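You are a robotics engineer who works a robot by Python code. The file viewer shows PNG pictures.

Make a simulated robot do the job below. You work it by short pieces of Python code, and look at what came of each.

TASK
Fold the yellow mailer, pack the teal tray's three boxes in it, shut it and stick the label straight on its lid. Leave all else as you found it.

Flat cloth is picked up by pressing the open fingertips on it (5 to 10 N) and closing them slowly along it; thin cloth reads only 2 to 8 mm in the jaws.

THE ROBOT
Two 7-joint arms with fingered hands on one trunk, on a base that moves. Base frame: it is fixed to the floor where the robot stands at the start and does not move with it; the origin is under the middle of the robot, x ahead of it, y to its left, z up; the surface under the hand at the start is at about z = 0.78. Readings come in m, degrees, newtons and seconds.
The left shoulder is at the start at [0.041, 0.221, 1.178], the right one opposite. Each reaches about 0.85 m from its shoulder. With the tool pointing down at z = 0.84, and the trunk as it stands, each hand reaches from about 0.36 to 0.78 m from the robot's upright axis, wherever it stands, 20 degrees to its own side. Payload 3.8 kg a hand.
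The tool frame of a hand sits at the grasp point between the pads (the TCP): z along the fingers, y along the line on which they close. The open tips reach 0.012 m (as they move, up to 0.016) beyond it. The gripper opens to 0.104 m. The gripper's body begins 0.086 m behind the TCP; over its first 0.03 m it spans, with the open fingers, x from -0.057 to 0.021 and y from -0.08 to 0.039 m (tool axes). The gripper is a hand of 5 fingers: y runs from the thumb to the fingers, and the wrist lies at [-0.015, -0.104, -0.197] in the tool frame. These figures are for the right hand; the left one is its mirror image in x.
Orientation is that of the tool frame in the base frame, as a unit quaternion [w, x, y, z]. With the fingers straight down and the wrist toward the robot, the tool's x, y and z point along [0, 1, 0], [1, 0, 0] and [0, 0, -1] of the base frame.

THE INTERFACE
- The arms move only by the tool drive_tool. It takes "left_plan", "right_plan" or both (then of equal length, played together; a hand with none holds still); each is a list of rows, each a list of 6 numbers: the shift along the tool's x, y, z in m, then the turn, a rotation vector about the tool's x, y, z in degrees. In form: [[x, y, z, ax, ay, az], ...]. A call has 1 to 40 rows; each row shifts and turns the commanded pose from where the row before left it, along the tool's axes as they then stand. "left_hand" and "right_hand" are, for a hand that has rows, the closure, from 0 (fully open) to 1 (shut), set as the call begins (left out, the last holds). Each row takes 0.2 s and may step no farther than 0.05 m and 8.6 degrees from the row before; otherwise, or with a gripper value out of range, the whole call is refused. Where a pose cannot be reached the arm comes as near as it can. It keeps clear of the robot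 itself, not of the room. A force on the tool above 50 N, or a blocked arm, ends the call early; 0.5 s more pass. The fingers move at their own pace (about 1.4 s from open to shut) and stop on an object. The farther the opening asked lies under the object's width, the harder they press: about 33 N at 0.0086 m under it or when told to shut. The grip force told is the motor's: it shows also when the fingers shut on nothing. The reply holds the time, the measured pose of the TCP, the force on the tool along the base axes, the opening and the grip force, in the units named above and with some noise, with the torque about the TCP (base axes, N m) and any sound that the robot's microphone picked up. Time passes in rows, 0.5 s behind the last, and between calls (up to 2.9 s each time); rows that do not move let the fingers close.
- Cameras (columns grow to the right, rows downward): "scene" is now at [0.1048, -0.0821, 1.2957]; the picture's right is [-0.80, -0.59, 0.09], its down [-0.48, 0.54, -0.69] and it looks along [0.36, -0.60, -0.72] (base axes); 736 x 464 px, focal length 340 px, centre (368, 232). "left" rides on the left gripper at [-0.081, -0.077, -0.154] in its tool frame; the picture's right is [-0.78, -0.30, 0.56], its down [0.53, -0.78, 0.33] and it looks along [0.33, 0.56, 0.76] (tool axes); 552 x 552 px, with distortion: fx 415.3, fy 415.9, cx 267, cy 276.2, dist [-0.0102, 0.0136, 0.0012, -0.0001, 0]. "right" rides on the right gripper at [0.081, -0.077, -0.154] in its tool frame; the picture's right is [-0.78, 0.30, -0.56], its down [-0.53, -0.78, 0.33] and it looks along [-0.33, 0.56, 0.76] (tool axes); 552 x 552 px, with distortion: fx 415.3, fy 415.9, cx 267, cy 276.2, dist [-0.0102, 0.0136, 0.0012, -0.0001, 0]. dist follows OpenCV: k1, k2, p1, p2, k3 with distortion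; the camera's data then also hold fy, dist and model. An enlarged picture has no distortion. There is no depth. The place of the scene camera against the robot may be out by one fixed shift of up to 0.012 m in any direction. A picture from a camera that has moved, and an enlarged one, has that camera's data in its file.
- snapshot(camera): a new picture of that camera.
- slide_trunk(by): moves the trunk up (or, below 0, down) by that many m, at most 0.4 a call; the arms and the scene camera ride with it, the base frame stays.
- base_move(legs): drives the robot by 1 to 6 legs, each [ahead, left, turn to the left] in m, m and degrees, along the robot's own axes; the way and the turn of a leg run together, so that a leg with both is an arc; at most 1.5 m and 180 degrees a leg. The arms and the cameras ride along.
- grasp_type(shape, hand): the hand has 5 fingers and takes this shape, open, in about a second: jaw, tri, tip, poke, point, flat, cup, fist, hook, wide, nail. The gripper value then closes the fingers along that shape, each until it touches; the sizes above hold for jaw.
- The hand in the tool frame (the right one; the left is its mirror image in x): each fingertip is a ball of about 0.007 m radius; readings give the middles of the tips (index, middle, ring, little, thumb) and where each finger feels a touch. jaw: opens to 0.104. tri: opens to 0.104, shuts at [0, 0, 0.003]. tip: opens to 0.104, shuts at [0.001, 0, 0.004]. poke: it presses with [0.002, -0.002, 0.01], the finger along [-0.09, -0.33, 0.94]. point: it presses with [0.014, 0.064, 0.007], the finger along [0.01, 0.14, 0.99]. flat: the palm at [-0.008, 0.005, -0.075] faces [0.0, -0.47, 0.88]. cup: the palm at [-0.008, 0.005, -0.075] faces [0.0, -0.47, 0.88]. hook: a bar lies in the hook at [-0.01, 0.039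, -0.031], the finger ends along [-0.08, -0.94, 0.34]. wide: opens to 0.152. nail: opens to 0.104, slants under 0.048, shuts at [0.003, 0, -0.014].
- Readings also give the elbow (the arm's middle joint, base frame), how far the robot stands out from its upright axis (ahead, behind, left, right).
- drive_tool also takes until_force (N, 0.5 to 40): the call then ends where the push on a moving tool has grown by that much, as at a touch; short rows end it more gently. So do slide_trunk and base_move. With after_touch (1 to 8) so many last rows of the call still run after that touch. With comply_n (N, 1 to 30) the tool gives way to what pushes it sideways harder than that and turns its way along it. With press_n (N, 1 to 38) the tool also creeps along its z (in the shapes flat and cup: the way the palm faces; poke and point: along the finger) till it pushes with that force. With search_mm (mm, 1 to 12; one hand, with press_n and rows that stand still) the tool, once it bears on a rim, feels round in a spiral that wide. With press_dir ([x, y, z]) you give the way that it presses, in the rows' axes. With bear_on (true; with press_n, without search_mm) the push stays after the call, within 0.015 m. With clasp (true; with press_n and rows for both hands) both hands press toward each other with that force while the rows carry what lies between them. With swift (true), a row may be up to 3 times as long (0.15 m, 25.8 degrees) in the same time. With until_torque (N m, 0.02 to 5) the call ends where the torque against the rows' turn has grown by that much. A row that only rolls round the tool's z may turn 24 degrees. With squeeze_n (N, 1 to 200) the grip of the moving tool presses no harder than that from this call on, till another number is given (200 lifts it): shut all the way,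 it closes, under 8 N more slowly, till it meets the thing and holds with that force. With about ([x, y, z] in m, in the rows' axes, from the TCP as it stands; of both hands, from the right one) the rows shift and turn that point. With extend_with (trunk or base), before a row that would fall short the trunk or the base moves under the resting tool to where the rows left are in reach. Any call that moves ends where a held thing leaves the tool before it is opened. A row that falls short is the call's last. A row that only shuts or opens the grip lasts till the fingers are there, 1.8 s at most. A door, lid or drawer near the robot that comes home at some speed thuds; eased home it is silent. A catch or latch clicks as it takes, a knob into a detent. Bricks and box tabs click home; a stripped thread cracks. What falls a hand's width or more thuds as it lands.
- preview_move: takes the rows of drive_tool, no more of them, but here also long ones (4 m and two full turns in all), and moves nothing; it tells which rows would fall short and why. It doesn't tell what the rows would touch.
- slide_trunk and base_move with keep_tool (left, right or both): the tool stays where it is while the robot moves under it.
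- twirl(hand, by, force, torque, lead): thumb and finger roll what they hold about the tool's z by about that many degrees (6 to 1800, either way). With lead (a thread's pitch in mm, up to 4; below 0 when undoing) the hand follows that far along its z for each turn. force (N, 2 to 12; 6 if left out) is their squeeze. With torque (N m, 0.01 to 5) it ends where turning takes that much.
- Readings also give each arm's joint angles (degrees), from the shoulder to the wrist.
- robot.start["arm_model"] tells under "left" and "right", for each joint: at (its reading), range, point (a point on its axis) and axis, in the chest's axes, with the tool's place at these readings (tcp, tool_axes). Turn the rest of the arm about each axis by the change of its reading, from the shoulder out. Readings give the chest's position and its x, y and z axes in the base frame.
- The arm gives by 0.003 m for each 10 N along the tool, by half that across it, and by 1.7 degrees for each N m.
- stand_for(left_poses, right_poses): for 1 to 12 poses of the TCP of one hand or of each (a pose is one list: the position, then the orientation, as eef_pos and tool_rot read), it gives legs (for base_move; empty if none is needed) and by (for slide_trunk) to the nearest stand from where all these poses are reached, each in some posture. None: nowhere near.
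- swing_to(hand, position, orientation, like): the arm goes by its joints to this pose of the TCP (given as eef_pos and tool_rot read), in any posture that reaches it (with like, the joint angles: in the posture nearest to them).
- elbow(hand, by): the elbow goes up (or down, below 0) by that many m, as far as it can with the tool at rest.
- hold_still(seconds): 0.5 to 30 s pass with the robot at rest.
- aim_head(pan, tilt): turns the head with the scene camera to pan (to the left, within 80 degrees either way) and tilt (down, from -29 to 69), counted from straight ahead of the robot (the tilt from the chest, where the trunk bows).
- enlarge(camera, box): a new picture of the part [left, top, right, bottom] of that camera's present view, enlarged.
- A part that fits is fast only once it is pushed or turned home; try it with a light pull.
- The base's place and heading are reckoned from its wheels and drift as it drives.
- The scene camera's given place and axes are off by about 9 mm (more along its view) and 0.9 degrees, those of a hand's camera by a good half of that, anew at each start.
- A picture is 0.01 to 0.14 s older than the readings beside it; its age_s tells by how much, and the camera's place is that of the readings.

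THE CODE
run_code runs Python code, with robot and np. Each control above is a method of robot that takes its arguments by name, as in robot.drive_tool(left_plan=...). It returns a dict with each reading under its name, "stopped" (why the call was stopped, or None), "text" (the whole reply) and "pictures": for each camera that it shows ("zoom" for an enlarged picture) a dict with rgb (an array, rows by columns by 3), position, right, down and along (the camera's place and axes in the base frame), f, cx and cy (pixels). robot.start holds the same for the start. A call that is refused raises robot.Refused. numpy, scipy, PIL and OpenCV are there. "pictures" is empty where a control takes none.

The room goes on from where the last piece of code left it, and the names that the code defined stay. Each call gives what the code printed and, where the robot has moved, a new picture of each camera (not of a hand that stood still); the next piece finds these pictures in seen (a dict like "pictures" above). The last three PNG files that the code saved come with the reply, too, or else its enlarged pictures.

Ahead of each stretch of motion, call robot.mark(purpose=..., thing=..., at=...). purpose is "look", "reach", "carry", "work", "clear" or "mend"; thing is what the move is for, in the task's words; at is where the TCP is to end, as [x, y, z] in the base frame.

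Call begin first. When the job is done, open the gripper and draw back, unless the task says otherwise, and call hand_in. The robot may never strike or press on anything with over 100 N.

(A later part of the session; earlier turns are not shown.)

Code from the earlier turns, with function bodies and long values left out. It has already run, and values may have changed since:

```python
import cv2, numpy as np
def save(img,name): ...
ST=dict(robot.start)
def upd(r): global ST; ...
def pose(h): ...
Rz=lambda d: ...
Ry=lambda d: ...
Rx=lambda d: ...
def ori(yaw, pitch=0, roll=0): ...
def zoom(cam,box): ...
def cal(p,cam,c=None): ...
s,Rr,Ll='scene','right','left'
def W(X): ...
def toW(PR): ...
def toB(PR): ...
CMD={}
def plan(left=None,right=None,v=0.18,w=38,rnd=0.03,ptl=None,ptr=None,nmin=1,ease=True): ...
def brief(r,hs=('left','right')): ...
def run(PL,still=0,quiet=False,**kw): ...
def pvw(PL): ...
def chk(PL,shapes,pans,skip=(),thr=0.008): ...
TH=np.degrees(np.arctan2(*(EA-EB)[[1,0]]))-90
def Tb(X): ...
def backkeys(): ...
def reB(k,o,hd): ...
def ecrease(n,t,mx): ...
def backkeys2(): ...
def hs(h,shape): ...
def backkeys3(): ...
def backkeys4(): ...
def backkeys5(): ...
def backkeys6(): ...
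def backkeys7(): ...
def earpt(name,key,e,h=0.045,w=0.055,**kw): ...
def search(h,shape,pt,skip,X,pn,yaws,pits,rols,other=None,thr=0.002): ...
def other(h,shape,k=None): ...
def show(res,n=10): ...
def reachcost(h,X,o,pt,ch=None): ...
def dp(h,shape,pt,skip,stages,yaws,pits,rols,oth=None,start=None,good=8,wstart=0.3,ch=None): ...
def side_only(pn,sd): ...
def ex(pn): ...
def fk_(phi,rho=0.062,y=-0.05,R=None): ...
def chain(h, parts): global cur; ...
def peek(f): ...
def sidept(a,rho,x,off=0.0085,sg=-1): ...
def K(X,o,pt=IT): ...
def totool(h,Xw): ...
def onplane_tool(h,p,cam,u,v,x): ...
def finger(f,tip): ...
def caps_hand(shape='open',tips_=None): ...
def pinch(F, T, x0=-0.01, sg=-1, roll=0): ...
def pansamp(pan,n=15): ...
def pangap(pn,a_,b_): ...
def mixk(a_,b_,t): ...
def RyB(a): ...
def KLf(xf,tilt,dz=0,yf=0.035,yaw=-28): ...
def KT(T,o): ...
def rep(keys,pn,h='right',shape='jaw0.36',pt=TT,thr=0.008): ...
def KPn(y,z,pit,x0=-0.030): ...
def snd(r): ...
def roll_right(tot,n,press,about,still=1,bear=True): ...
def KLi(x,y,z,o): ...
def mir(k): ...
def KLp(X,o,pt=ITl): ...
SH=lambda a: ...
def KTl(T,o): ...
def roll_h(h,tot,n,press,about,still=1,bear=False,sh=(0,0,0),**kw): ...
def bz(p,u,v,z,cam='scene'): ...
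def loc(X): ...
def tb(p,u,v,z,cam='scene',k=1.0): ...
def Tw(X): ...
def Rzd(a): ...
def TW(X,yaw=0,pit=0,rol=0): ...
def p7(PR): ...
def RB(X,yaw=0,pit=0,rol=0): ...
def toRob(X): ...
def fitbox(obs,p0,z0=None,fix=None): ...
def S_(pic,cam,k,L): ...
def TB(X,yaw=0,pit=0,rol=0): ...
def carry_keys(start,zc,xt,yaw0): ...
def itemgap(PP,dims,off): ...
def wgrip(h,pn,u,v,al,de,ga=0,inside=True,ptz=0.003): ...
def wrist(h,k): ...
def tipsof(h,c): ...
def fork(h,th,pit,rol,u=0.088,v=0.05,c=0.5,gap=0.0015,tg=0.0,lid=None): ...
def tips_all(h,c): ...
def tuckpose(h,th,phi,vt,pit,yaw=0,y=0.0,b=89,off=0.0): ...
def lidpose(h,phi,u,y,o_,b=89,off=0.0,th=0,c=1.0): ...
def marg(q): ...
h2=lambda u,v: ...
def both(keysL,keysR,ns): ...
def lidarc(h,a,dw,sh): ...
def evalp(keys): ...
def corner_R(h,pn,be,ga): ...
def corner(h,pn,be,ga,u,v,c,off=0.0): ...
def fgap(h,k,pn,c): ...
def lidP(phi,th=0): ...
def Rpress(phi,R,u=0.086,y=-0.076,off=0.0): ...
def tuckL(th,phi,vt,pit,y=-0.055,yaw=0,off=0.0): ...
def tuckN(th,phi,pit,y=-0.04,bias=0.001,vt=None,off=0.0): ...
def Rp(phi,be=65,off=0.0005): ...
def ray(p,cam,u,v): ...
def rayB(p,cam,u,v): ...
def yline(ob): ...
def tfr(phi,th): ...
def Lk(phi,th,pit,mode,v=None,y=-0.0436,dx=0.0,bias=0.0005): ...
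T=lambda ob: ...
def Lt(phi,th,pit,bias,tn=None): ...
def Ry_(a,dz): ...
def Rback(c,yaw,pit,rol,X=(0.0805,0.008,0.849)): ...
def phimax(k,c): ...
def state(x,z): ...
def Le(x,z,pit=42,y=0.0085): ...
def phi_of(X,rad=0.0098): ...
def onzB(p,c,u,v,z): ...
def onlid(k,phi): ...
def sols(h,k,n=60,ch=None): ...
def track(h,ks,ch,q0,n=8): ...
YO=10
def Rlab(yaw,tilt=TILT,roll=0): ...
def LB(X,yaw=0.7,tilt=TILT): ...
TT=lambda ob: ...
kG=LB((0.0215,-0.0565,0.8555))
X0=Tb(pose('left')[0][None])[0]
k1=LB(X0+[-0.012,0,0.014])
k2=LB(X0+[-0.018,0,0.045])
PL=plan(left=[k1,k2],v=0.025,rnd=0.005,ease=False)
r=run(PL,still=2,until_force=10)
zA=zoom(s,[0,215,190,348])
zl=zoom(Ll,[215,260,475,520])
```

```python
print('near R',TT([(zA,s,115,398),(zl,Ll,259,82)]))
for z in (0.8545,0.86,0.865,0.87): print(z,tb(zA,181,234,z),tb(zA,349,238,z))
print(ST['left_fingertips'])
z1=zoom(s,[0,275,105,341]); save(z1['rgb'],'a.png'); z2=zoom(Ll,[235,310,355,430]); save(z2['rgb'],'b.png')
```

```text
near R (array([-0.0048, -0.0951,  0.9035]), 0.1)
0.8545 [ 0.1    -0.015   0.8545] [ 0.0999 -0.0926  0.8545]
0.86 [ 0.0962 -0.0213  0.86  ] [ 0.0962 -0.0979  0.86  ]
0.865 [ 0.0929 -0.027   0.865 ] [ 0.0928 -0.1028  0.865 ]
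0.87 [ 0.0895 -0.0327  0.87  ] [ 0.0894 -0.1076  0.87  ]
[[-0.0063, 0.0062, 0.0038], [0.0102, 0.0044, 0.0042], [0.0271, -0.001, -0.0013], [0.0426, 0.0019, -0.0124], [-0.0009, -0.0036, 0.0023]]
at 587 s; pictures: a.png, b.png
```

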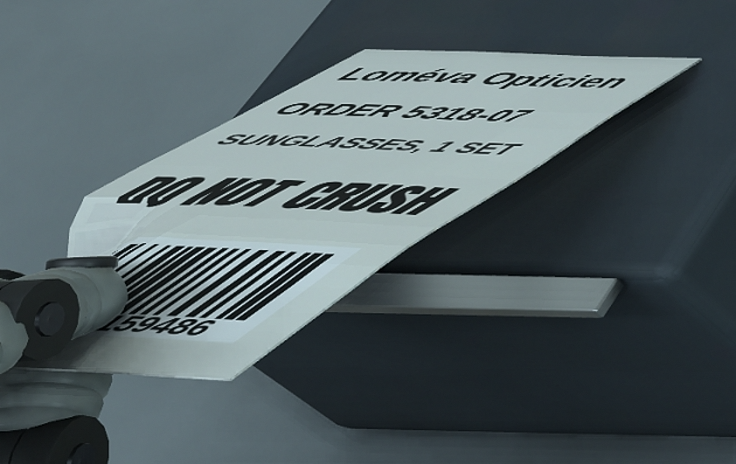

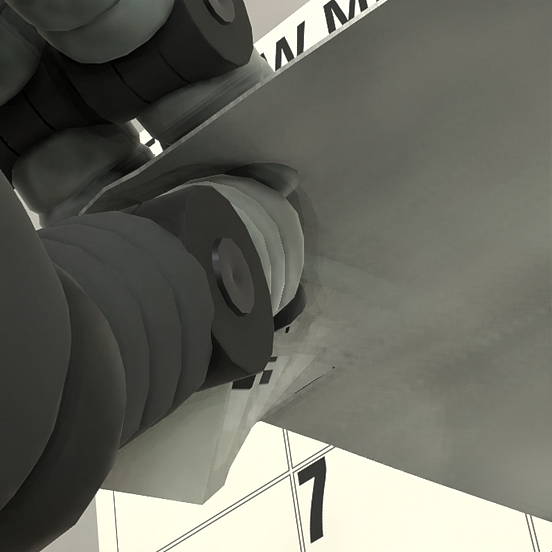

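```python
print(TT([(z1,s,84,197),(z2,Ll,262,422)]),TT([(z1,s,70,230),(z2,Ll,205,503)]),TT([(z1,s,70,230),(z2,Ll,262,422)]),TT([(z1,s,68,258),(z2,Ll,205,503)]))
for y in (-0.018,-0.022,-0.026,-0.03):
    for uv in [(205,503),(100,490),(262,422)]:
        q=cal(z2,Ll); o=Tb(q['position'][None])[0]; d=(q['along']+q['right']*(uv[0]-q['cx'])/q['f']+q['down']*(uv[1]-q['cy'])/q['f'])@Rz(TH)
        print(y,uv,(o+d*(y-o[1])/d[1]).round(4),end=' | ')
    print()
P,R=pose('left'); print(Tb(P+np.array(ST['left_fingertips'])@R.T).round(4))
```

```text
(array([ 0.043 , -0.0174,  0.8846]), 0.3) (array([ 0.0384, -0.01  ,  0.8784]), 1.9) (array([ 0.0359, -0.0214,  0.8844]), 1.4) (array([ 0.0324, -0.0143,  0.8781]), 1.6)
-0.018 (205, 503) [ 0.0256 -0.018   0.8783] | -0.018 (100, 490) [ 0.0102 -0.018   0.8838] | -0.018 (262, 422) [ 0.0426 -0.018   0.8844] | 
-0.022 (205, 503) [ 0.0206 -0.022   0.8778] | -0.022 (100, 490) [ 0.0056 -0.022   0.8832] | -0.022 (262, 422) [ 0.0371 -0.022   0.8838] | 
-0.026 (205, 503) [ 0.0155 -0.026   0.8774] | -0.026 (100, 490) [ 0.001  -0.026   0.8826] | -0.026 (262, 422) [ 0.0315 -0.026   0.8832] | 
-0.03 (205, 503) [ 0.0105 -0.03    0.8769] | -0.03 (100, 490) [-0.0036 -0.03    0.882 ] | -0.03 (262, 422) [ 0.026  -0.03    0.8825] | 
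[[ 0.0102 -0.0573  0.9056]
 [ 0.0071 -0.041   0.9044]
 [-0.0026 -0.0255  0.901 ]
 [-0.0153 -0.0123  0.9071]
 [ 0.0054 -0.0524  0.8966]]
at 587 s; pictures: none, as the robot has not moved
```

```python
zs=zoom(s,[330,195,530,335])
C=np.array([onzB(zs,s,u,v,0.859) for u,v in [(90,246),(569,316),(146,50),(550,100)]]); print(C,C.mean(0),np.degrees(np.arctan2(-(C[0,0]+C[2,0]-C[1,0]-C[3,0]),C[0,1]+C[2,1]-C[1,1]-C[3,1])))
CMD.clear()
kH=(np.array([-0.040,-0.013,0.924]),Rlab(0))
PL=plan(left=[LB((0.012,-0.075,0.935)),LB((0.07,-0.33,0.945),-3),(np.array([-0.045,0.06,0.94]),Rlab(0)),kH],v=0.16,rnd=0.04)
print(pvw(PL)); print(chk(PL,{'right':'jaw0.30','left':'jaw1.00'},lidP(0,90)))
robot.mark(purpose='carry',thing='label',at=W(kH[0]).tolist())
r=run(PL,still=3)
zs=zoom(s,[330,195,530,335]); save(zs['rgb'],'a.png'); pr=robot.snapshot(camera='right')['pictures']['right']; save(pr['rgb'],'b.png')
```

```text
[[-0.0738  0.1147  0.859 ]
 [-0.0737 -0.1145  0.859 ]
 [ 0.0705  0.1141  0.859 ]
 [ 0.0706 -0.1138  0.859 ]] [-0.0016  0.0001  0.859 ] 0.025069252179745684
21 rows: every row is in reach
near: {} gap: (96, 'i3', 'i2', 19)
t=591.9 stop=None
 l tcp[-0.0413 -0.0144  0.9216] idx[-0.0351 -0.02    0.9264] thb[-0.0408 -0.0129  0.9203] F[ 0.4  0.8 -0.1] w=0.0000 g=14.7 q=[34, 8, -82, 85, -86, -80, 99]
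  >left_mean force: [0.22, -0.42, -0.21]
  >left_touch: [[-0.0036, 0.0021, 0.0031], [0.0066, -0.0014, 0.0006], -, -, [0.0012, 0.0008, 0.0031]]
  >right_mean force: [0.05, 0.06, -0.36]
  >left joints allow a turn about the tool's z of: [250.0, -40.0]
at 592 s; pictures: scene, left, a.png, b.png
```

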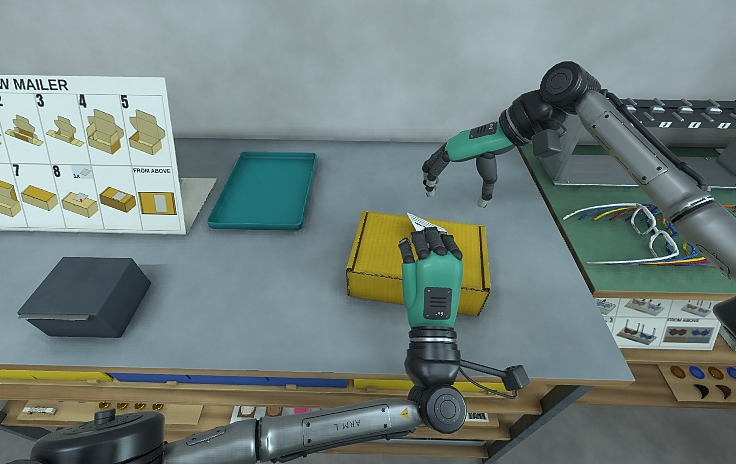

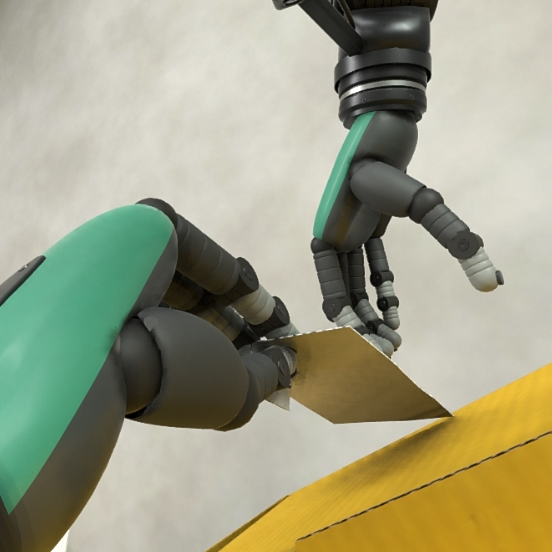

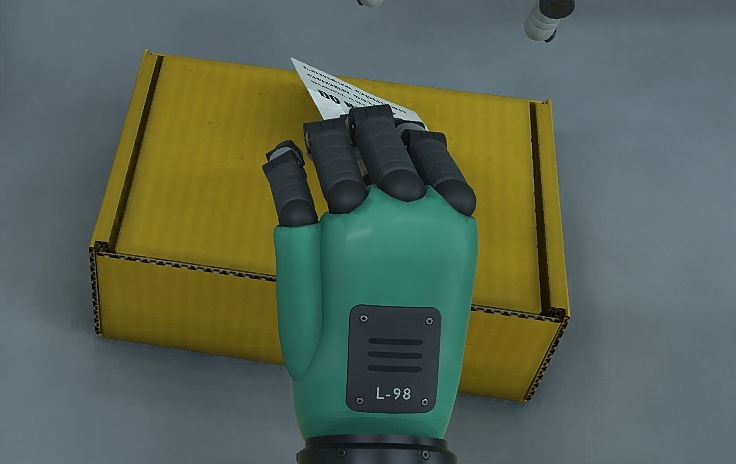

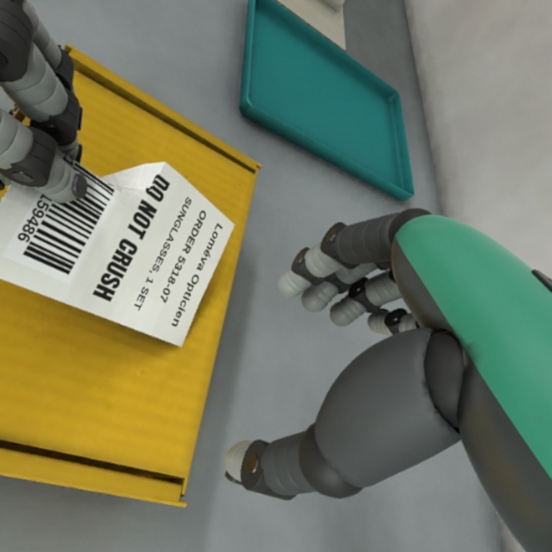

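```python
zl=zoom(Ll,[235,270,475,510]); zr=zoom(Rr,[0,120,260,380]); save(zl['rgb'],'a.png'); save(zr['rgb'],'b.png'); print(ST['left_fingertips'])
z3=zoom(s,[395,200,465,244]); save(z3['rgb'],'c.png')
```

```text
[[-0.0063, 0.0062, 0.0038], [0.0109, -0.0016, 0.002], [0.0271, -0.001, -0.0013], [0.0426, 0.0019, -0.0124], [0.0014, -0.0011, 0.0011]]
at 592 s; pictures: a.png, b.png, c.png
```

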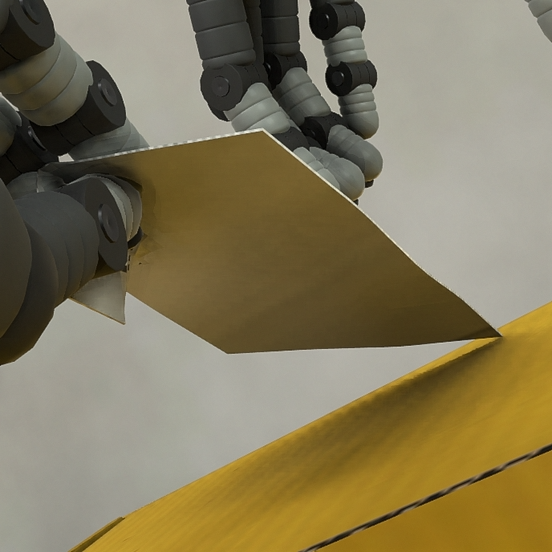

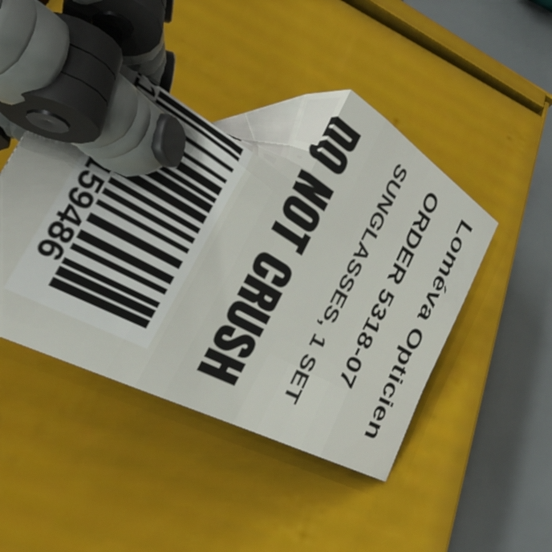

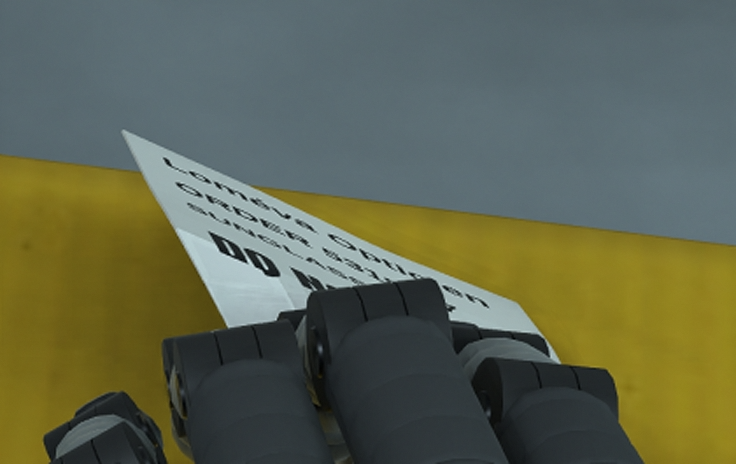

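```python
print('far R',T([(zl,Ll,501,336),(zr,Rr,386,481),(z3,s,516,301)]),T([(zl,Ll,501,336),(zr,Rr,386,481)]))
print('far L',T([(zl,Ll,227,353),(zr,Rr,498,224),(z3,s,123,130)]))
print('kink L',T([(zr,Rr,350,90),(z3,s,176,228)]))
o,d=rayB(zl,Ll,262,129)
for y in (-0.05,-0.055,-0.06): print('near R?',(o+d*(y-o[1])/d[1]).round(4))
o,d=rayB(zl,Ll,125,324)
for y in (0.0,0.01,0.02): print('near L?',(o+d*(y-o[1])/d[1]).round(4))
```

```text
far R (array([ 0.0496, -0.0396,  0.8589]), 1.6) (array([ 0.0499, -0.0389,  0.8585]), 1.1)
far L (array([0.0511, 0.0315, 0.8862]), 1.9)
kink L (array([-0.003 ,  0.0195,  0.9177]), 0.3)
near R? [-0.0365 -0.05    0.9162]
near R? [-0.0481 -0.055   0.9139]
near R? [-0.0598 -0.06    0.9116]
near L? [-0.0339  0.      0.8999]
near L? [-0.02    0.01    0.9012]
near L? [-0.0062  0.02    0.9025]
at 592 s; pictures: none, as the robot has not moved
```

```python
CMD.clear(); Pl,Rl=toB(pose('left'))
k=(Pl+[0.002,0.0,0.013],Rl)
robot.mark(purpose='mend',thing='label (lift its low corner off the lid)',at=W(k[0]).tolist())
r=run(plan(left=[k],v=0.025,ease=False),still=2,until_force=3); print(ST['left_fingertips'])
def look():
    global zl,zr,z3
    zl=zoom(Ll,[235,270,475,510]); zr=zoom(Rr,[0,120,280,400]); z3=zoom(s,[385,190,475,247])
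    save(zl['rgb'],'a.png'); save(zr['rgb'],'b.png'); save(z3['rgb'],'c.png')
look()
```

```text
t=593.1 stop=None
 l tcp[-0.0382 -0.0159  0.9345] idx[-0.0323 -0.0211  0.9373] thb[-0.0377 -0.0158  0.9322] F[-0.  -0.1  0. ] w=0.0000 g=15.1 q=[34, 8, -81, 87, -85, -80, 98]
  >left_mean force: [0.0, -0.04, 0.26]
  >left_touch: [[-0.004, 0.0006, 0.0035], [0.0071, -0.0001, 0.0018], -, -, [0.0009, -0.0001, 0.0024]]
  >right_mean force: [-0.1, -0.05, 0.5]
  >left joints allow a turn about the tool's z of: [250.0, -40.0]
[[-0.006, 0.0042, 0.0041], [0.0108, -0.0004, 0.0019], [0.0271, -0.001, -0.0013], [0.0426, 0.0019, -0.0124], [-0.0001, -0.0021, 0.001]]
at 593 s; pictures: scene, left, a.png, b.png, c.png
```

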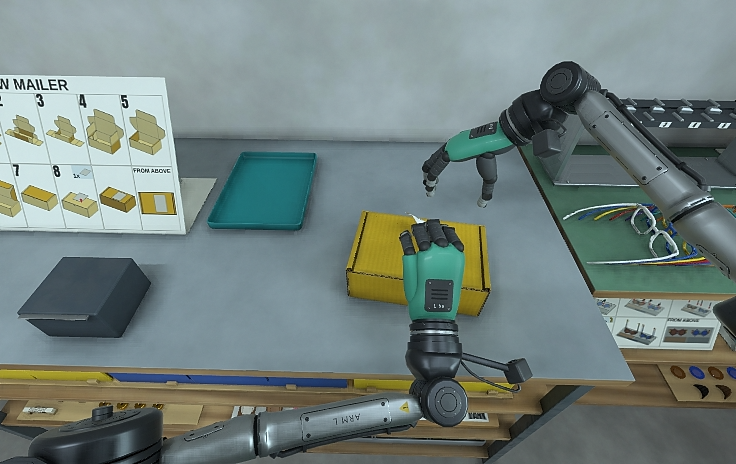

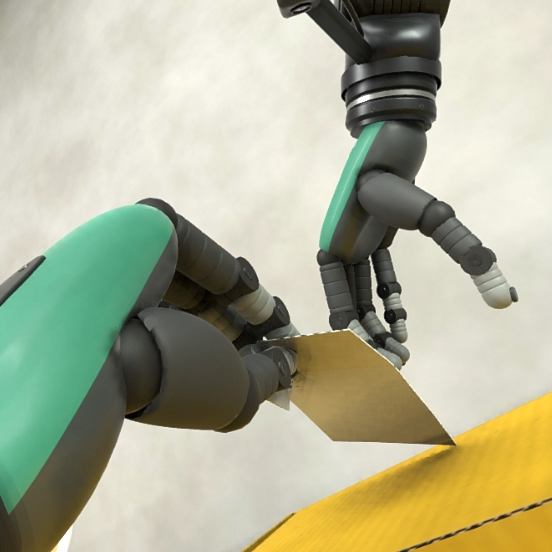

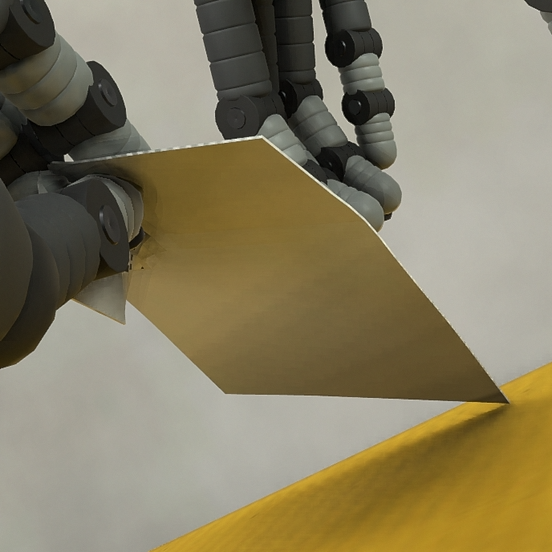

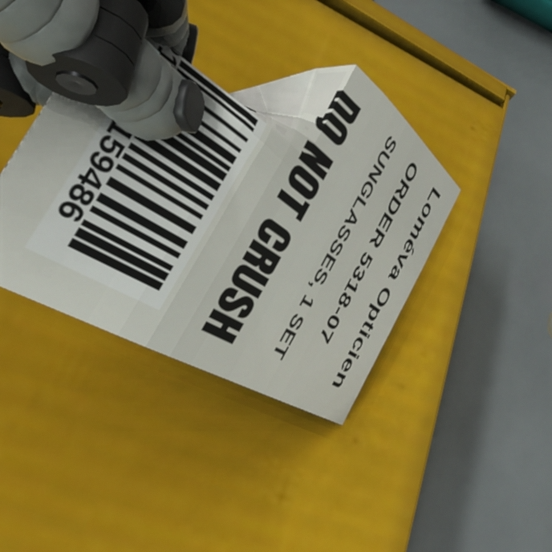

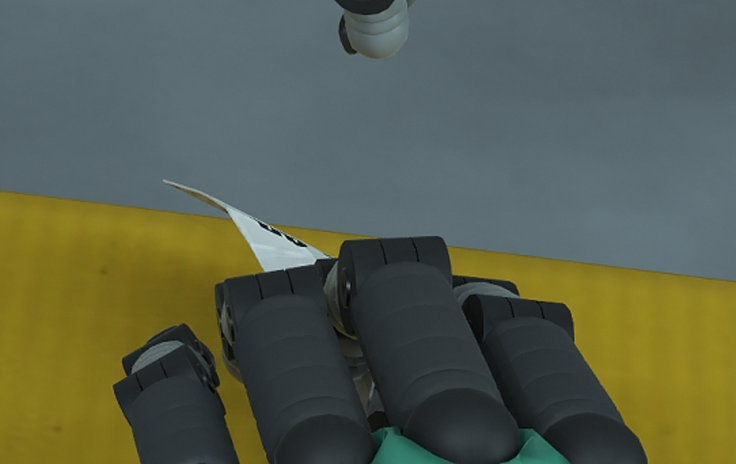

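```python
print('far R',T([(zl,Ll,510,404),(zr,Rr,342,424)]))
print('far L',T([(zl,Ll,225,393),(zr,Rr,460,189),(z3,s,164,181)]))
print('kink L',T([(zr,Rr,356,65),(z3,s,229,209)]))
print('kink R',T([(zr,Rr,148,347),(zl,Ll,372,226)]))
o,d=rayB(zl,Ll,262,137)
for y in (-0.05,-0.055,-0.06): print('near R?',(o+d*(y-o[1])/d[1]).round(4))
```

```text
far R (array([ 0.044 , -0.0351,  0.8575]), 0.0)
far L (array([0.0481, 0.0342, 0.8889]), 0.8)
kink L (array([-0.    ,  0.0191,  0.9287]), 0.6)
kink R (array([-0.0139, -0.0518,  0.9038]), 0.3)
near R? [-0.0317 -0.05    0.9263]
near R? [-0.0433 -0.055   0.9241]
near R? [-0.0549 -0.06    0.9219]
at 593 s; pictures: none, as the robot has not moved
```

```python
CMD.clear()
def Rl2(yaw,tilt,roll): return Rz(yaw)@Ry(tilt)@Rx(roll)@ori(YO,90,0)   # roll<0: left side down
print((Rl2(0,0,-10)@np.array([1,0,0])).round(2))
ks=[(np.array([-0.048,-0.016,0.908]),Rl2(-4,14,-5)),(np.array([-0.042,-0.016,0.892]),Rl2(-7,14,-8))]
PL=plan(left=ks,v=0.04,rnd=0.008); print(pvw(PL)); print(chk(PL,{'right':'jaw0.30','left':'jaw1.00'},lidP(0,90),thr=0.012))
robot.mark(purpose='carry',thing='label (lay its far half on the lid)',at=W(ks[-1][0]).tolist())
r=run(PL,still=2); print(ST['left_fingertips'])
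def look():
    global zl,zr,z3
    zl=zoom(Ll,[235,220,495,480]); zr=zoom(Rr,[0,120,280,400]); z3=zoom(s,[375,200,475,263])
    save(zl['rgb'],'a.png'); save(zr['rgb'],'b.png'); save(z3['rgb'],'c.png')
look()
```

```text
[-0.17  0.97 -0.17]
8 rows: every row is in reach
near: {'l:t2-lid': (8, 7), 'l:t2-tuck': (9, 7), 'l:t2-front': (9, 7), 'l:t1-front': (10, 7), 'l:t3-lid': (10, 7), 'l:t3-tuck': (11, 7)} gap: (96, 'i3', 'i2', 0)
t=595.5 stop=None
 l tcp[-0.0421 -0.0161  0.8914] idx[-0.0366 -0.0214  0.8949] thb[-0.0416 -0.0164  0.8891] F[ 0.3  1.  -0.4] w=0.0000 g=14.6 q=[32, 8, -83, 81, -87, -79, 113]
  >left_mean force: [-0.04, 0.31, -0.09]
  >left_touch: [[-0.0041, 0.0012, 0.0029], [0.0066, -0.0002, 0.0018], -, -, [0.0011, 0.0, 0.0031]]
  >right_mean force: [0.14, 0.14, -0.05]
  >left joints allow a turn about the tool's z of: [280.0, -50.0]
[[-0.006, 0.0042, 0.0041], [0.0108, -0.0004, 0.0019], [0.0271, -0.001, -0.0013], [0.0426, 0.0019, -0.0124], [-0.0001, -0.0021, 0.001]]
at 596 s; pictures: scene, left, a.png, b.png, c.png
```

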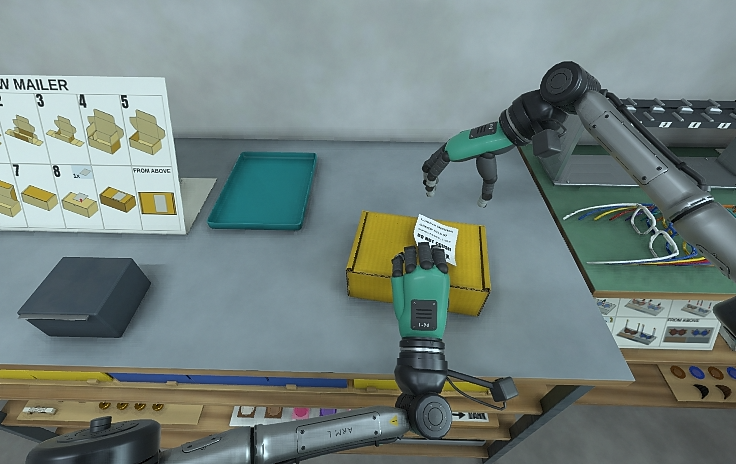

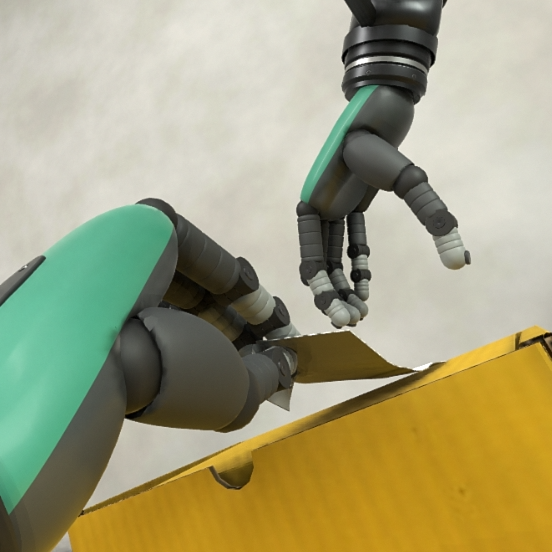

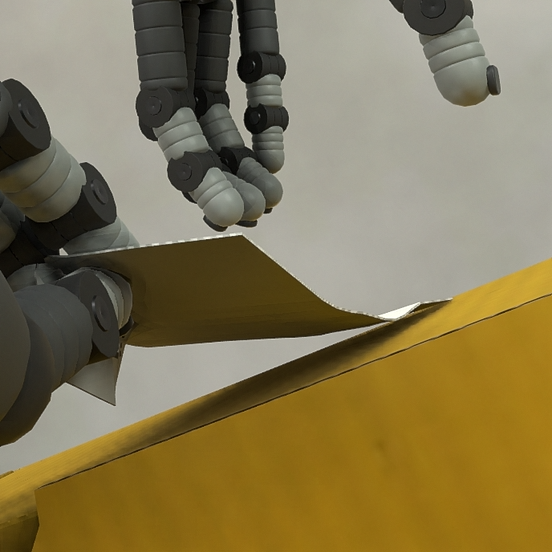

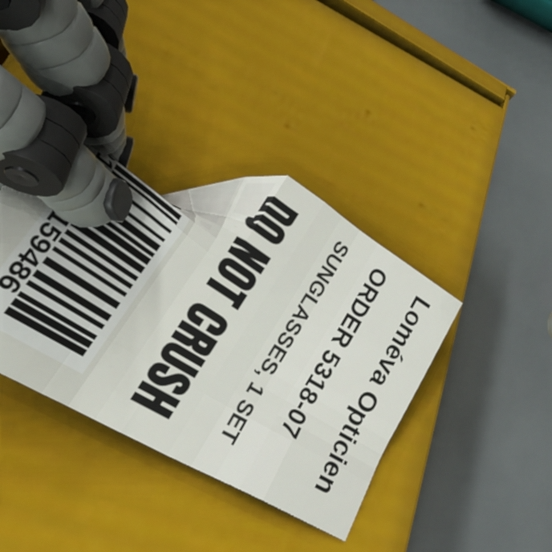

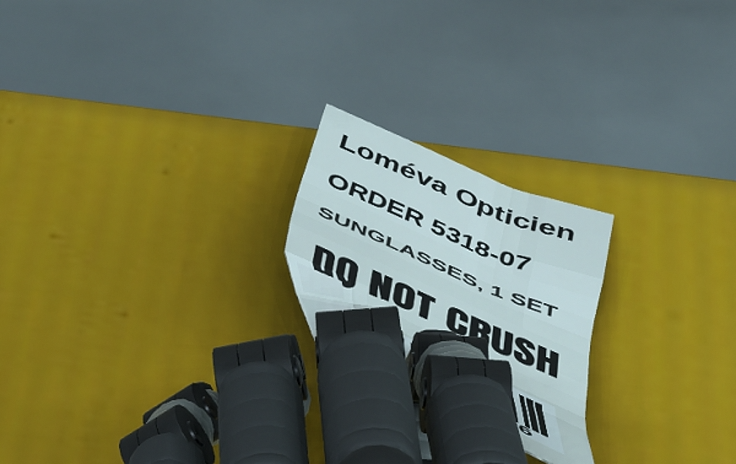

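```python
print('far R',T([(zr,Rr,346,541),(z3,s,613,214)]),T([(zr,Rr,346,541),(z3,s,613,214),(zl,Ll,452,299)]))
print('far mid',T([(zr,Rr,381,455),(z3,s,514,189)]))
print('far L',T([(zr,Rr,462,302),(z3,s,327,103)]))
print('kink L',T([(zr,Rr,288,176),(z3,s,286,252)]))
print('R edge',T([(zr,Rr,100,420),(z3,s,586,425)]),T([(zr,Rr,100,420),(zl,Ll,330,305)]), onzB(z3,s,602,288,0.860))
o,d=rayB(zl,Ll,242,235)
for y in (-0.05,-0.055,-0.06): print('near R?',(o+d*(y-o[1])/d[1]).round(4))
print('back edge',onzB(z3,s,10,92,0.8585),onzB(z3,s,730,180,0.8585),onzB(zr,Rr,410,540,0.8585),onzB(zr,Rr,500,130,0.8585))
```

```text
far R (array([ 0.0537, -0.066 ,  0.8586]), 0.2) (array([ 0.0532, -0.0659,  0.8593]), 0.4)
far mid (array([ 0.0562, -0.0412,  0.8607]), 0.4)
far L (array([0.0633, 0.0073, 0.8754]), 0.4)
kink L (array([0.0014, 0.0133, 0.8849]), 0.5)
R edge (array([-0.0152, -0.058 ,  0.8593]), 2.1) (array([-0.0153, -0.0564,  0.869 ]), 2.3) [ 0.0265 -0.0632  0.86  ]
near R? [-0.0363 -0.05    0.8886]
near R? [-0.0503 -0.055   0.8869]
near R? [-0.0643 -0.06    0.8852]
back edge [0.0705 0.088  0.8585] [ 0.0711 -0.0951  0.8585] [ 0.0721 -0.0604  0.8585] [0.0704 0.0942 0.8585]
at 596 s; pictures: none, as the robot has not moved
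```

```python
CMD.clear()
kl=(np.array([-0.043,-0.0165,0.892]),Rl2(-1,14,-8))
kPin=(np.array([0.036,-0.031,0.869]),ori(84,0,0)); kHov=(kPin[0]+[0,0,0.024],kPin[1])
PL=plan(left=[kl],right=[(np.array([0.045,-0.035,0.912]),ori(83,0,0)),kHov],v=0.06,rnd=0.01); print(pvw(PL)); print(chk(PL,{'right':'jaw0.85','left':'jaw1.00'},lidP(0,90),thr=0.006))
robot.mark(purpose='reach',thing='far end of the label (to press it on the lid)',at=W(kHov[0]).tolist())
r=run(PL,still=2,right_hand=0.85)
def look():
    global zl,zr,z3
    zl=zoom(Ll,[235,220,495,480]); zr=zoom(Rr,[80,200,400,520]); z3=zoom(s,[375,200,475,263])
    save(zl['rgb'],'a.png'); save(zr['rgb'],'b.png'); save(z3['rgb'],'c.png')
look()
```

```text
7 rows: every row is in reach
near: {} gap: (54, 'i3', 'i2', 6)
t=597.5 stop=None
 l tcp[-0.0442 -0.0181  0.8939] idx[-0.0381 -0.0227  0.8974] thb[-0.0426 -0.0186  0.8916] F[ 0.   0.1 -0.6] w=0.0000 g=15.5 q=[31, 4, -81, 77, -87, -84, 110]
 r tcp[ 0.0341 -0.0287  0.8927] idx[ 0.0302 -0.0133  0.8885] thb[ 0.0328 -0.0447  0.8898] F[ 0.3  0.3 -0.5] w=0.0160 g=0.0 q=[54, 31, -41, 79, 77, -77, -47]
  >left_mean force: [0.46, -0.11, -0.18]
  >left_touch: [[-0.0037, 0.0001, 0.0032], [0.0067, 0.0002, 0.002], -, -, [0.0006, 0.0016, 0.0029]]
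  >right_mean force: [0.08, -0.34, -0.3]
  >left joints allow a turn about the tool's z of: [270.0, -30.0]
  >right joints allow a turn about the tool's z of: [130.0, -70.0]
at 598 s; pictures: scene, right, left, a.png, b.png, c.png
```

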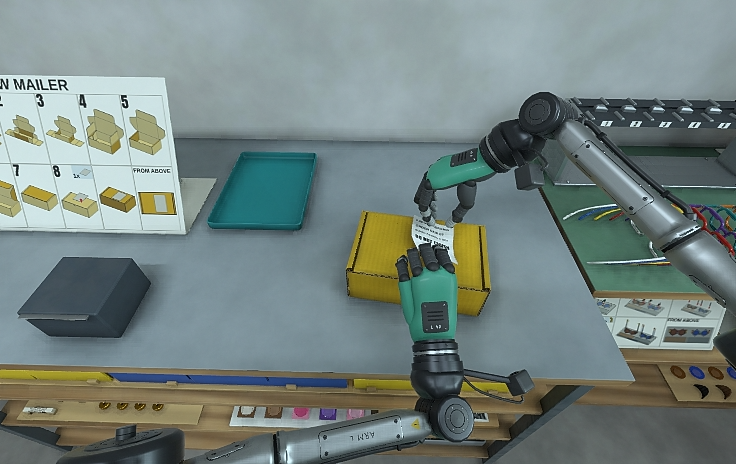

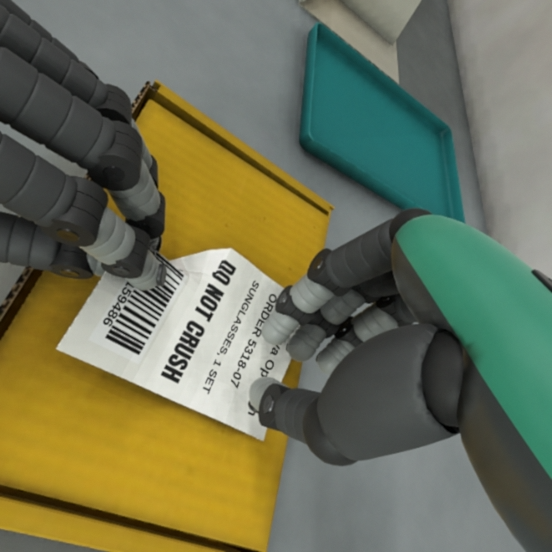

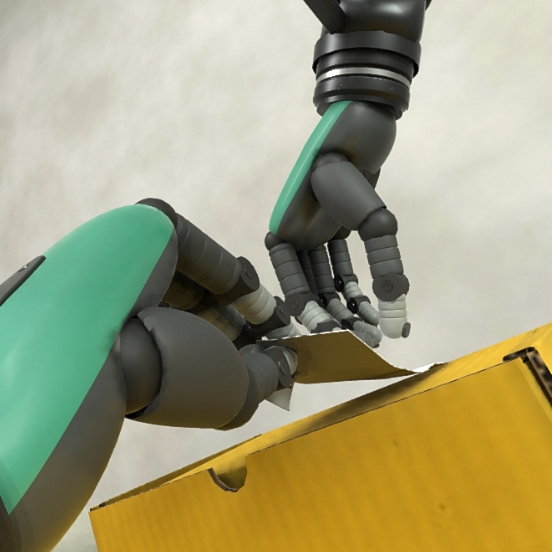

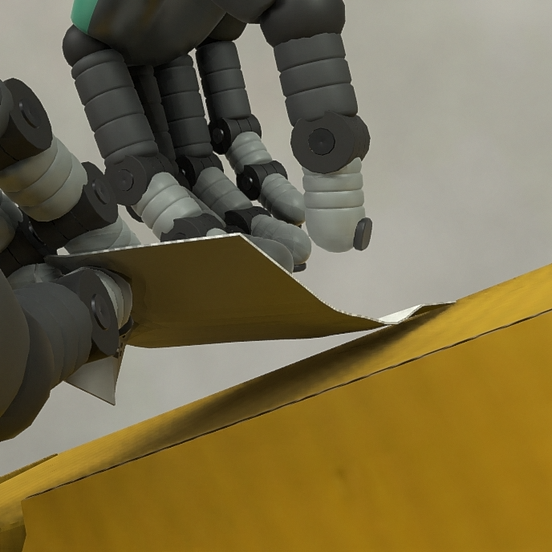

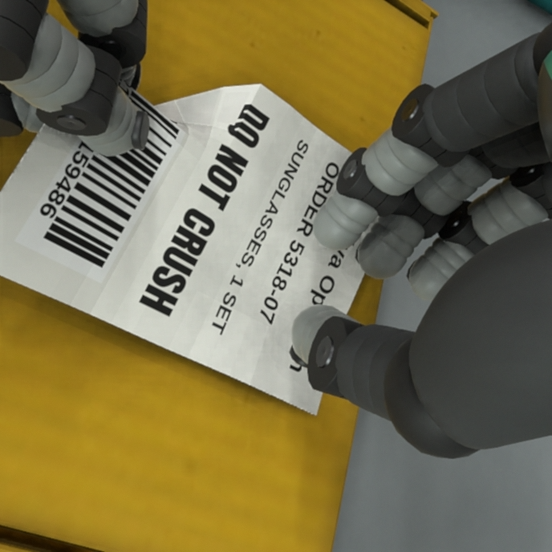

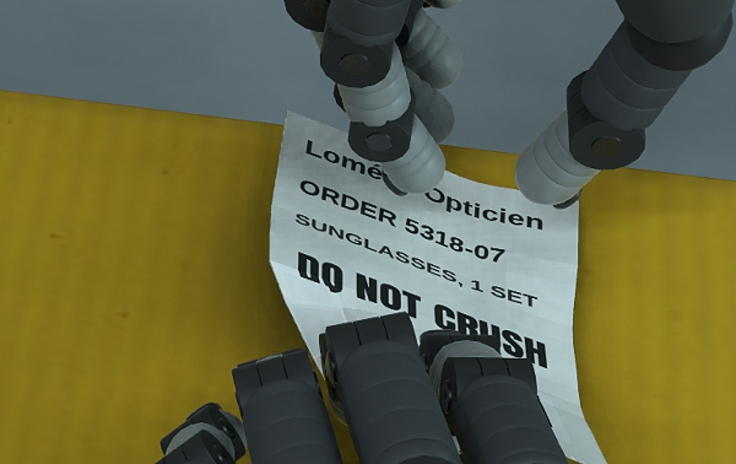

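```python
print('far R',T([(zr,Rr,316,415),(zl,Ll,456,301)]),onzB(zr,Rr,316,415,0.859))
print('near R',T([(seen['right'],Rr,56,348),(zl,Ll,242,233)]))
print('R edge scene',onzB(z3,s,578,210,0.8595),onzB(z3,s,576,285,0.8605))
print('R edge right',onzB(zr,Rr,250,388,0.8598),onzB(zr,Rr,200,366,0.861))
print('kink L',T([(zr,Rr,259,84),(z3,s,269,261)]))
print('far L',onzB(z3,s,287,110,0.8754))
```

```text
far R (array([ 0.0565, -0.0581,  0.8589]), 0.5) [ 0.0565 -0.0586  0.859 ]
near R (array([-0.0529, -0.0606,  0.8865]), 0.5)
R edge scene [ 0.0525 -0.0575  0.8595] [ 0.0259 -0.057   0.8605]
R edge right [ 0.0329 -0.0585  0.8598] [ 0.0159 -0.0582  0.861 ]
kink L (array([-0.0023,  0.0163,  0.8841]), 0.4)
far L [0.0585 0.0166 0.8754]
at 598 s; pictures: none, as the robot has not moved
```

```python
CMD.clear()
kPin=(np.array([0.038,-0.030,0.8655]),ori(84,2,0))
robot.mark(purpose='work',thing='far end of the label (press it on the lid)',at=W(kPin[0]).tolist())
r=run(plan(right=[kPin],v=0.025,ease=False),still=2,until_force=7)
look()
```

```text
t=599.4 stop=stopped in row 7 (right hand): the force on the tool changed by as much as was asked; the commanded pose now lies on the row's line, as far along as the tool got
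 r tcp[ 0.0385 -0.0304  0.8756] idx[ 0.0346 -0.0149  0.872 ] thb[ 0.0372 -0.0464  0.8721] F[ 0.5 -0.2  2.8] w=0.0150 g=0.0 q=[51, 31, -40, 77, 78, -74, -51]
  >left_touch: [[-0.0036, 0.0027, 0.0036], [0.0069, 0.0006, 0.002], -, -, [0.0005, -0.0009, 0.0041]]
  >right_touch: [[0.0077, 0.0163, 0.0121], -, -, -, -]
  >right joints allow a turn about the tool's z of: [140.0, -60.0]
  >stopped in row 7 (right hand): the force on the tool changed by as much as was asked; the commanded pose now lies on the row's line, as far along as the tool got
at 599 s; pictures: scene, right, a.png, b.png, c.png
```

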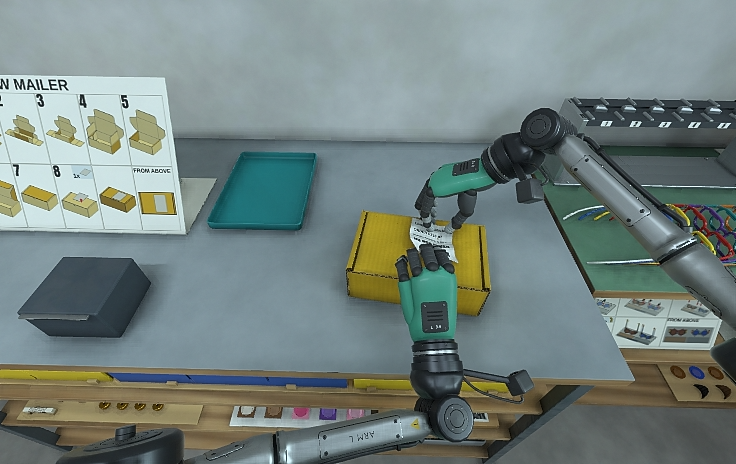

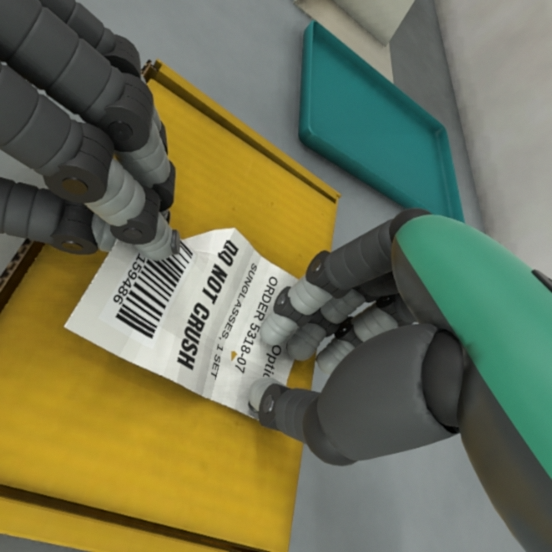

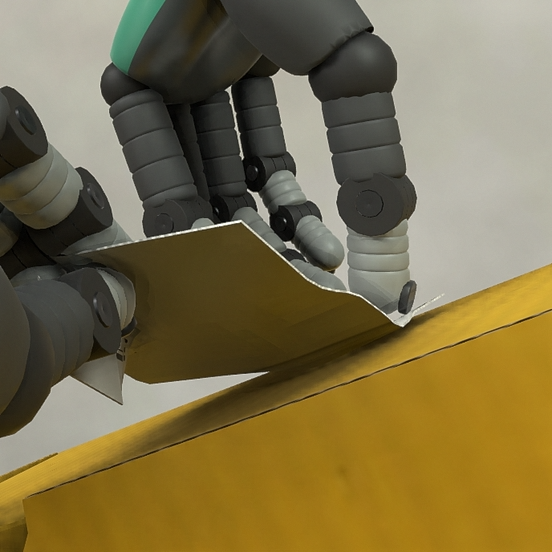

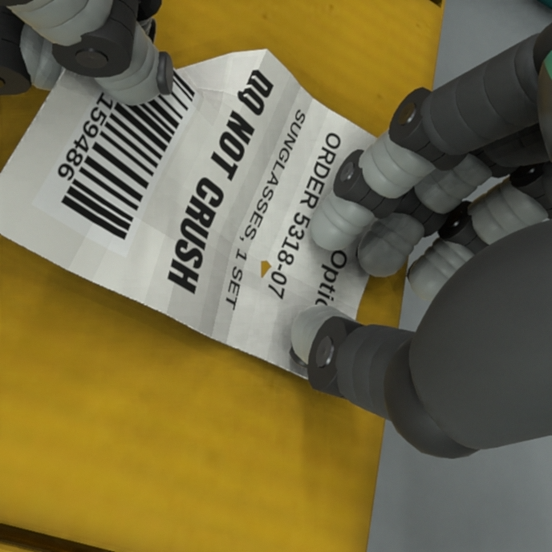

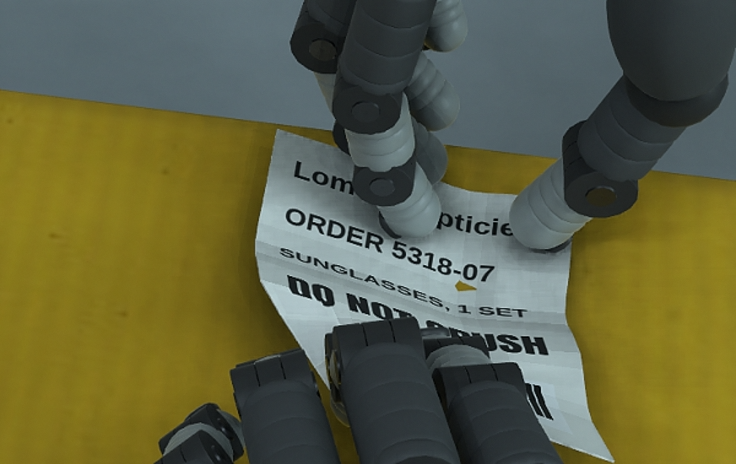

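```python
print('near R',T([(seen['right'],Rr,65,327),(zl,Ll,242,220),(z3,s,614,461)]))
print('R vertex low',T([(zr,Rr,228,346),(z3,s,566,318),(zl,Ll,402,326)]))
print('far R',onzB(zl,Ll,444,293,0.862), (lambda o,d:(o+d*(-0.057-o[1])/d[1]).round(4))(*rayB(zl,Ll,444,293)))
print('spot',T([(zr,Rr,265,268),(z3,s,465,287)]))
print('kink L',T([(zr,Rr,266,49),(z3,s,259,279)]))
print('L low',T([(zr,Rr,311,99),(z3,s,256,240)]))
print('far mid',T([(zr,Rr,366,283),(z3,s,478,194)]))
print('R edge scene',onzB(z3,s,571,250,0.8595))
for z in (0.86,0.865,0.87): print('far L',onzB(z3,s,277,129,z))
```

```text
near R (array([-0.0512, -0.061 ,  0.8885]), 1.6)
R vertex low (array([ 0.0171, -0.0557,  0.8587]), 1.8)
far R [ 0.0563 -0.0556  0.862 ] [ 0.0514 -0.057   0.8621]
spot (array([ 0.0246, -0.0317,  0.8552]), 0.7)
kink L (array([-0.0034,  0.0178,  0.8779]), 0.9)
L low (array([0.0196, 0.0197, 0.8668]), 1.0)
far mid (array([ 0.0464, -0.0312,  0.8692]), 2.0)
R edge scene [ 0.0383 -0.0559  0.8595]
far L [0.0675 0.0184 0.86  ]
far L [0.0622 0.0184 0.865 ]
far L [0.0569 0.0185 0.87  ]
at 599 s; pictures: none, as the robot has not moved
```

```python
CMD.clear(); Pl,Rl=toB(pose('left'))
k=(Pl+[0.0,0.001,0.002],Rl2(-1,14,-3))
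robot.mark(purpose='clear',thing='label (let go of its near end)',at=W(k[0]).tolist())
r=run(plan(left=[k],v=0.02,nmin=3,ease=False),still=2,left_hand=0.88,quiet=True); brief(r)
look()
```

```text
t=600.9 stop=None
 l tcp[-0.043  -0.0176  0.8949] idx[-0.0344 -0.0218  0.908 ] thb[-0.0463 -0.0171  0.872 ] F[-0.4  0.3  0.8] w=0.0194 g=0.0 q=[32, 6, -82, 78, -88, -82, 107]
 r tcp[ 0.0378 -0.0304  0.8738] idx[ 0.0339 -0.0148  0.8701] thb[ 0.0365 -0.0463  0.8703] F[-0.4 -0.2 -0.1] w=0.0151 g=0.0 q=[51, 31, -40, 77, 78, -74, -51]
  >left_mean force: [0.23, 0.1, 0.26]
  >left_touch: [-, -, -, -, [0.0069, -0.0182, 0.0022]]
  >right_mean force: [0.2, -0.22, -0.09]
  >left joints allow a turn about the tool's z of: [260.0, -40.0]
at 601 s; pictures: scene, left, a.png, b.png, c.png
```

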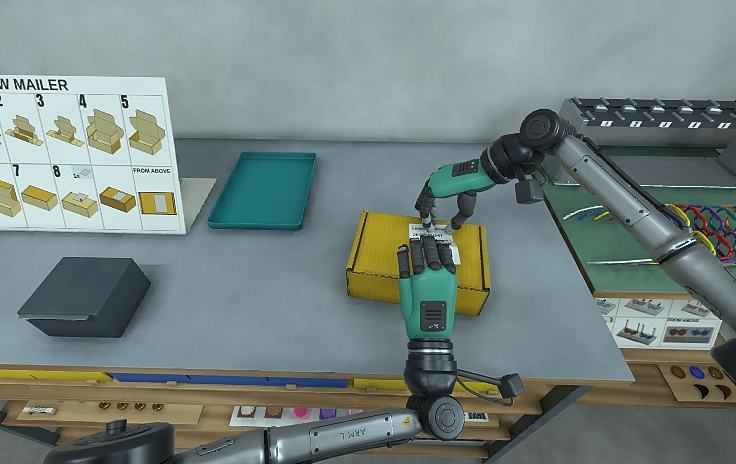

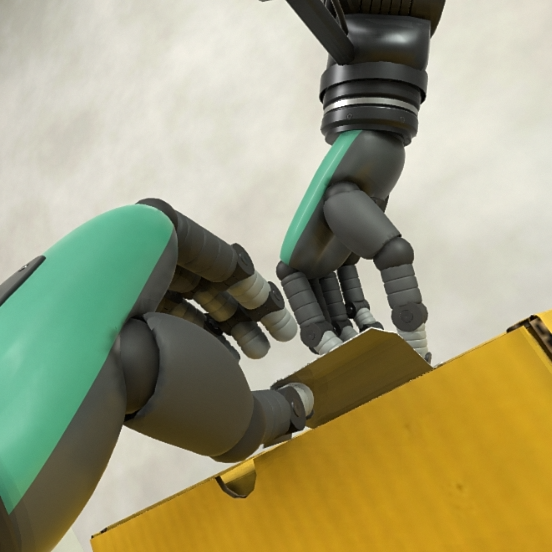

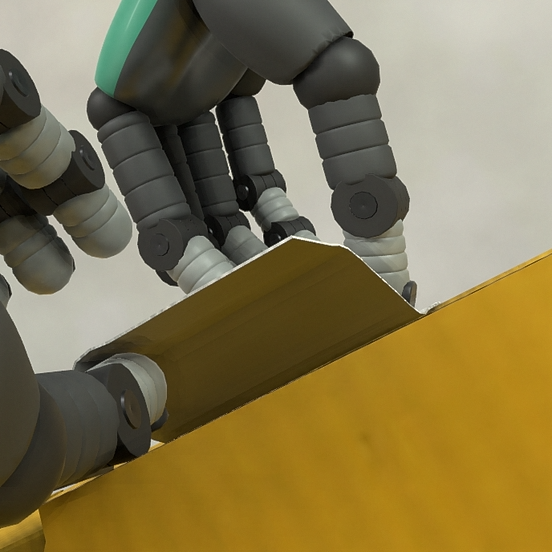

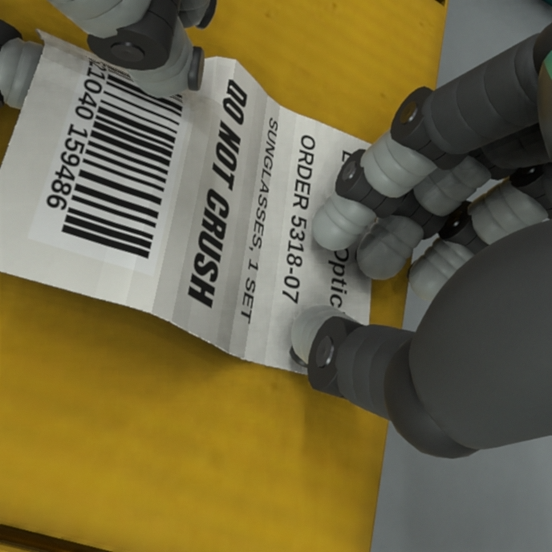

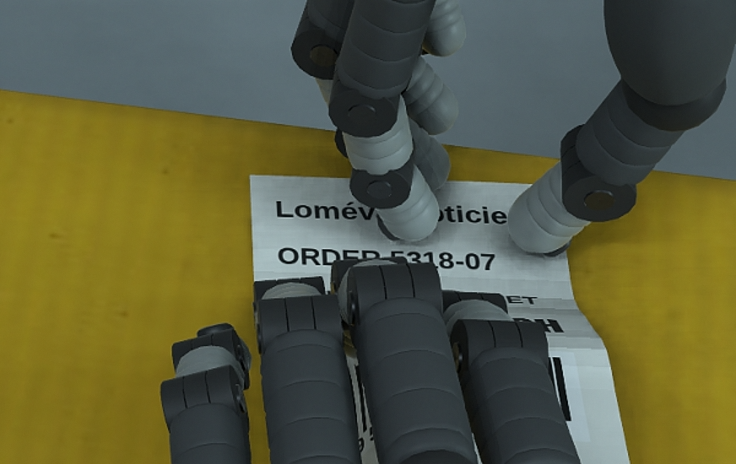

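```python
pr=robot.snapshot(camera='right')['pictures']['right']; save(cv2.resize(pr['rgb'],None,fx=2,fy=2,interpolation=cv2.INTER_CUBIC),'a.png')
z4=zoom(s,[385,205,485,275]); save(z4['rgb'],'b.png')
print('far L',onzB(z3,s,250,175,0.859),'far edge',onzB(z3,s,530,184,0.859),'L edge',onzB(z3,s,254,280,0.859),'R edge',onzB(z3,s,568,255,0.859))
print('R low',T([(zr,Rr,240,358),(z3,s,577,308)]),'R ridge',T([(zr,Rr,168,322),(z3,s,603,345),(zl,Ll,344,247)]))
print('right cam: L edge',onzB(zr,Rr,283,107,0.859),onzB(zr,Rr,368,140,0.859),'R edge',onzB(zr,Rr,240,358,0.859),onzB(zr,Rr,305,374,0.859))
```

```text
far L [0.0507 0.0237 0.859 ] far edge [ 0.0601 -0.0456  0.859 ] L edge [0.015  0.0193 0.859 ] R edge [ 0.0371 -0.0552  0.859 ]
R low (array([ 0.022 , -0.0576,  0.8572]), 0.5) R ridge (array([-0.0077, -0.0603,  0.8784]), 2.2)
right cam: L edge [0.0135 0.0174 0.859 ] [0.0458 0.0233 0.859 ] R edge [ 0.0215 -0.0577  0.859 ] [ 0.0411 -0.0552  0.859 ]
at 601 s; pictures: a.png, b.png
```

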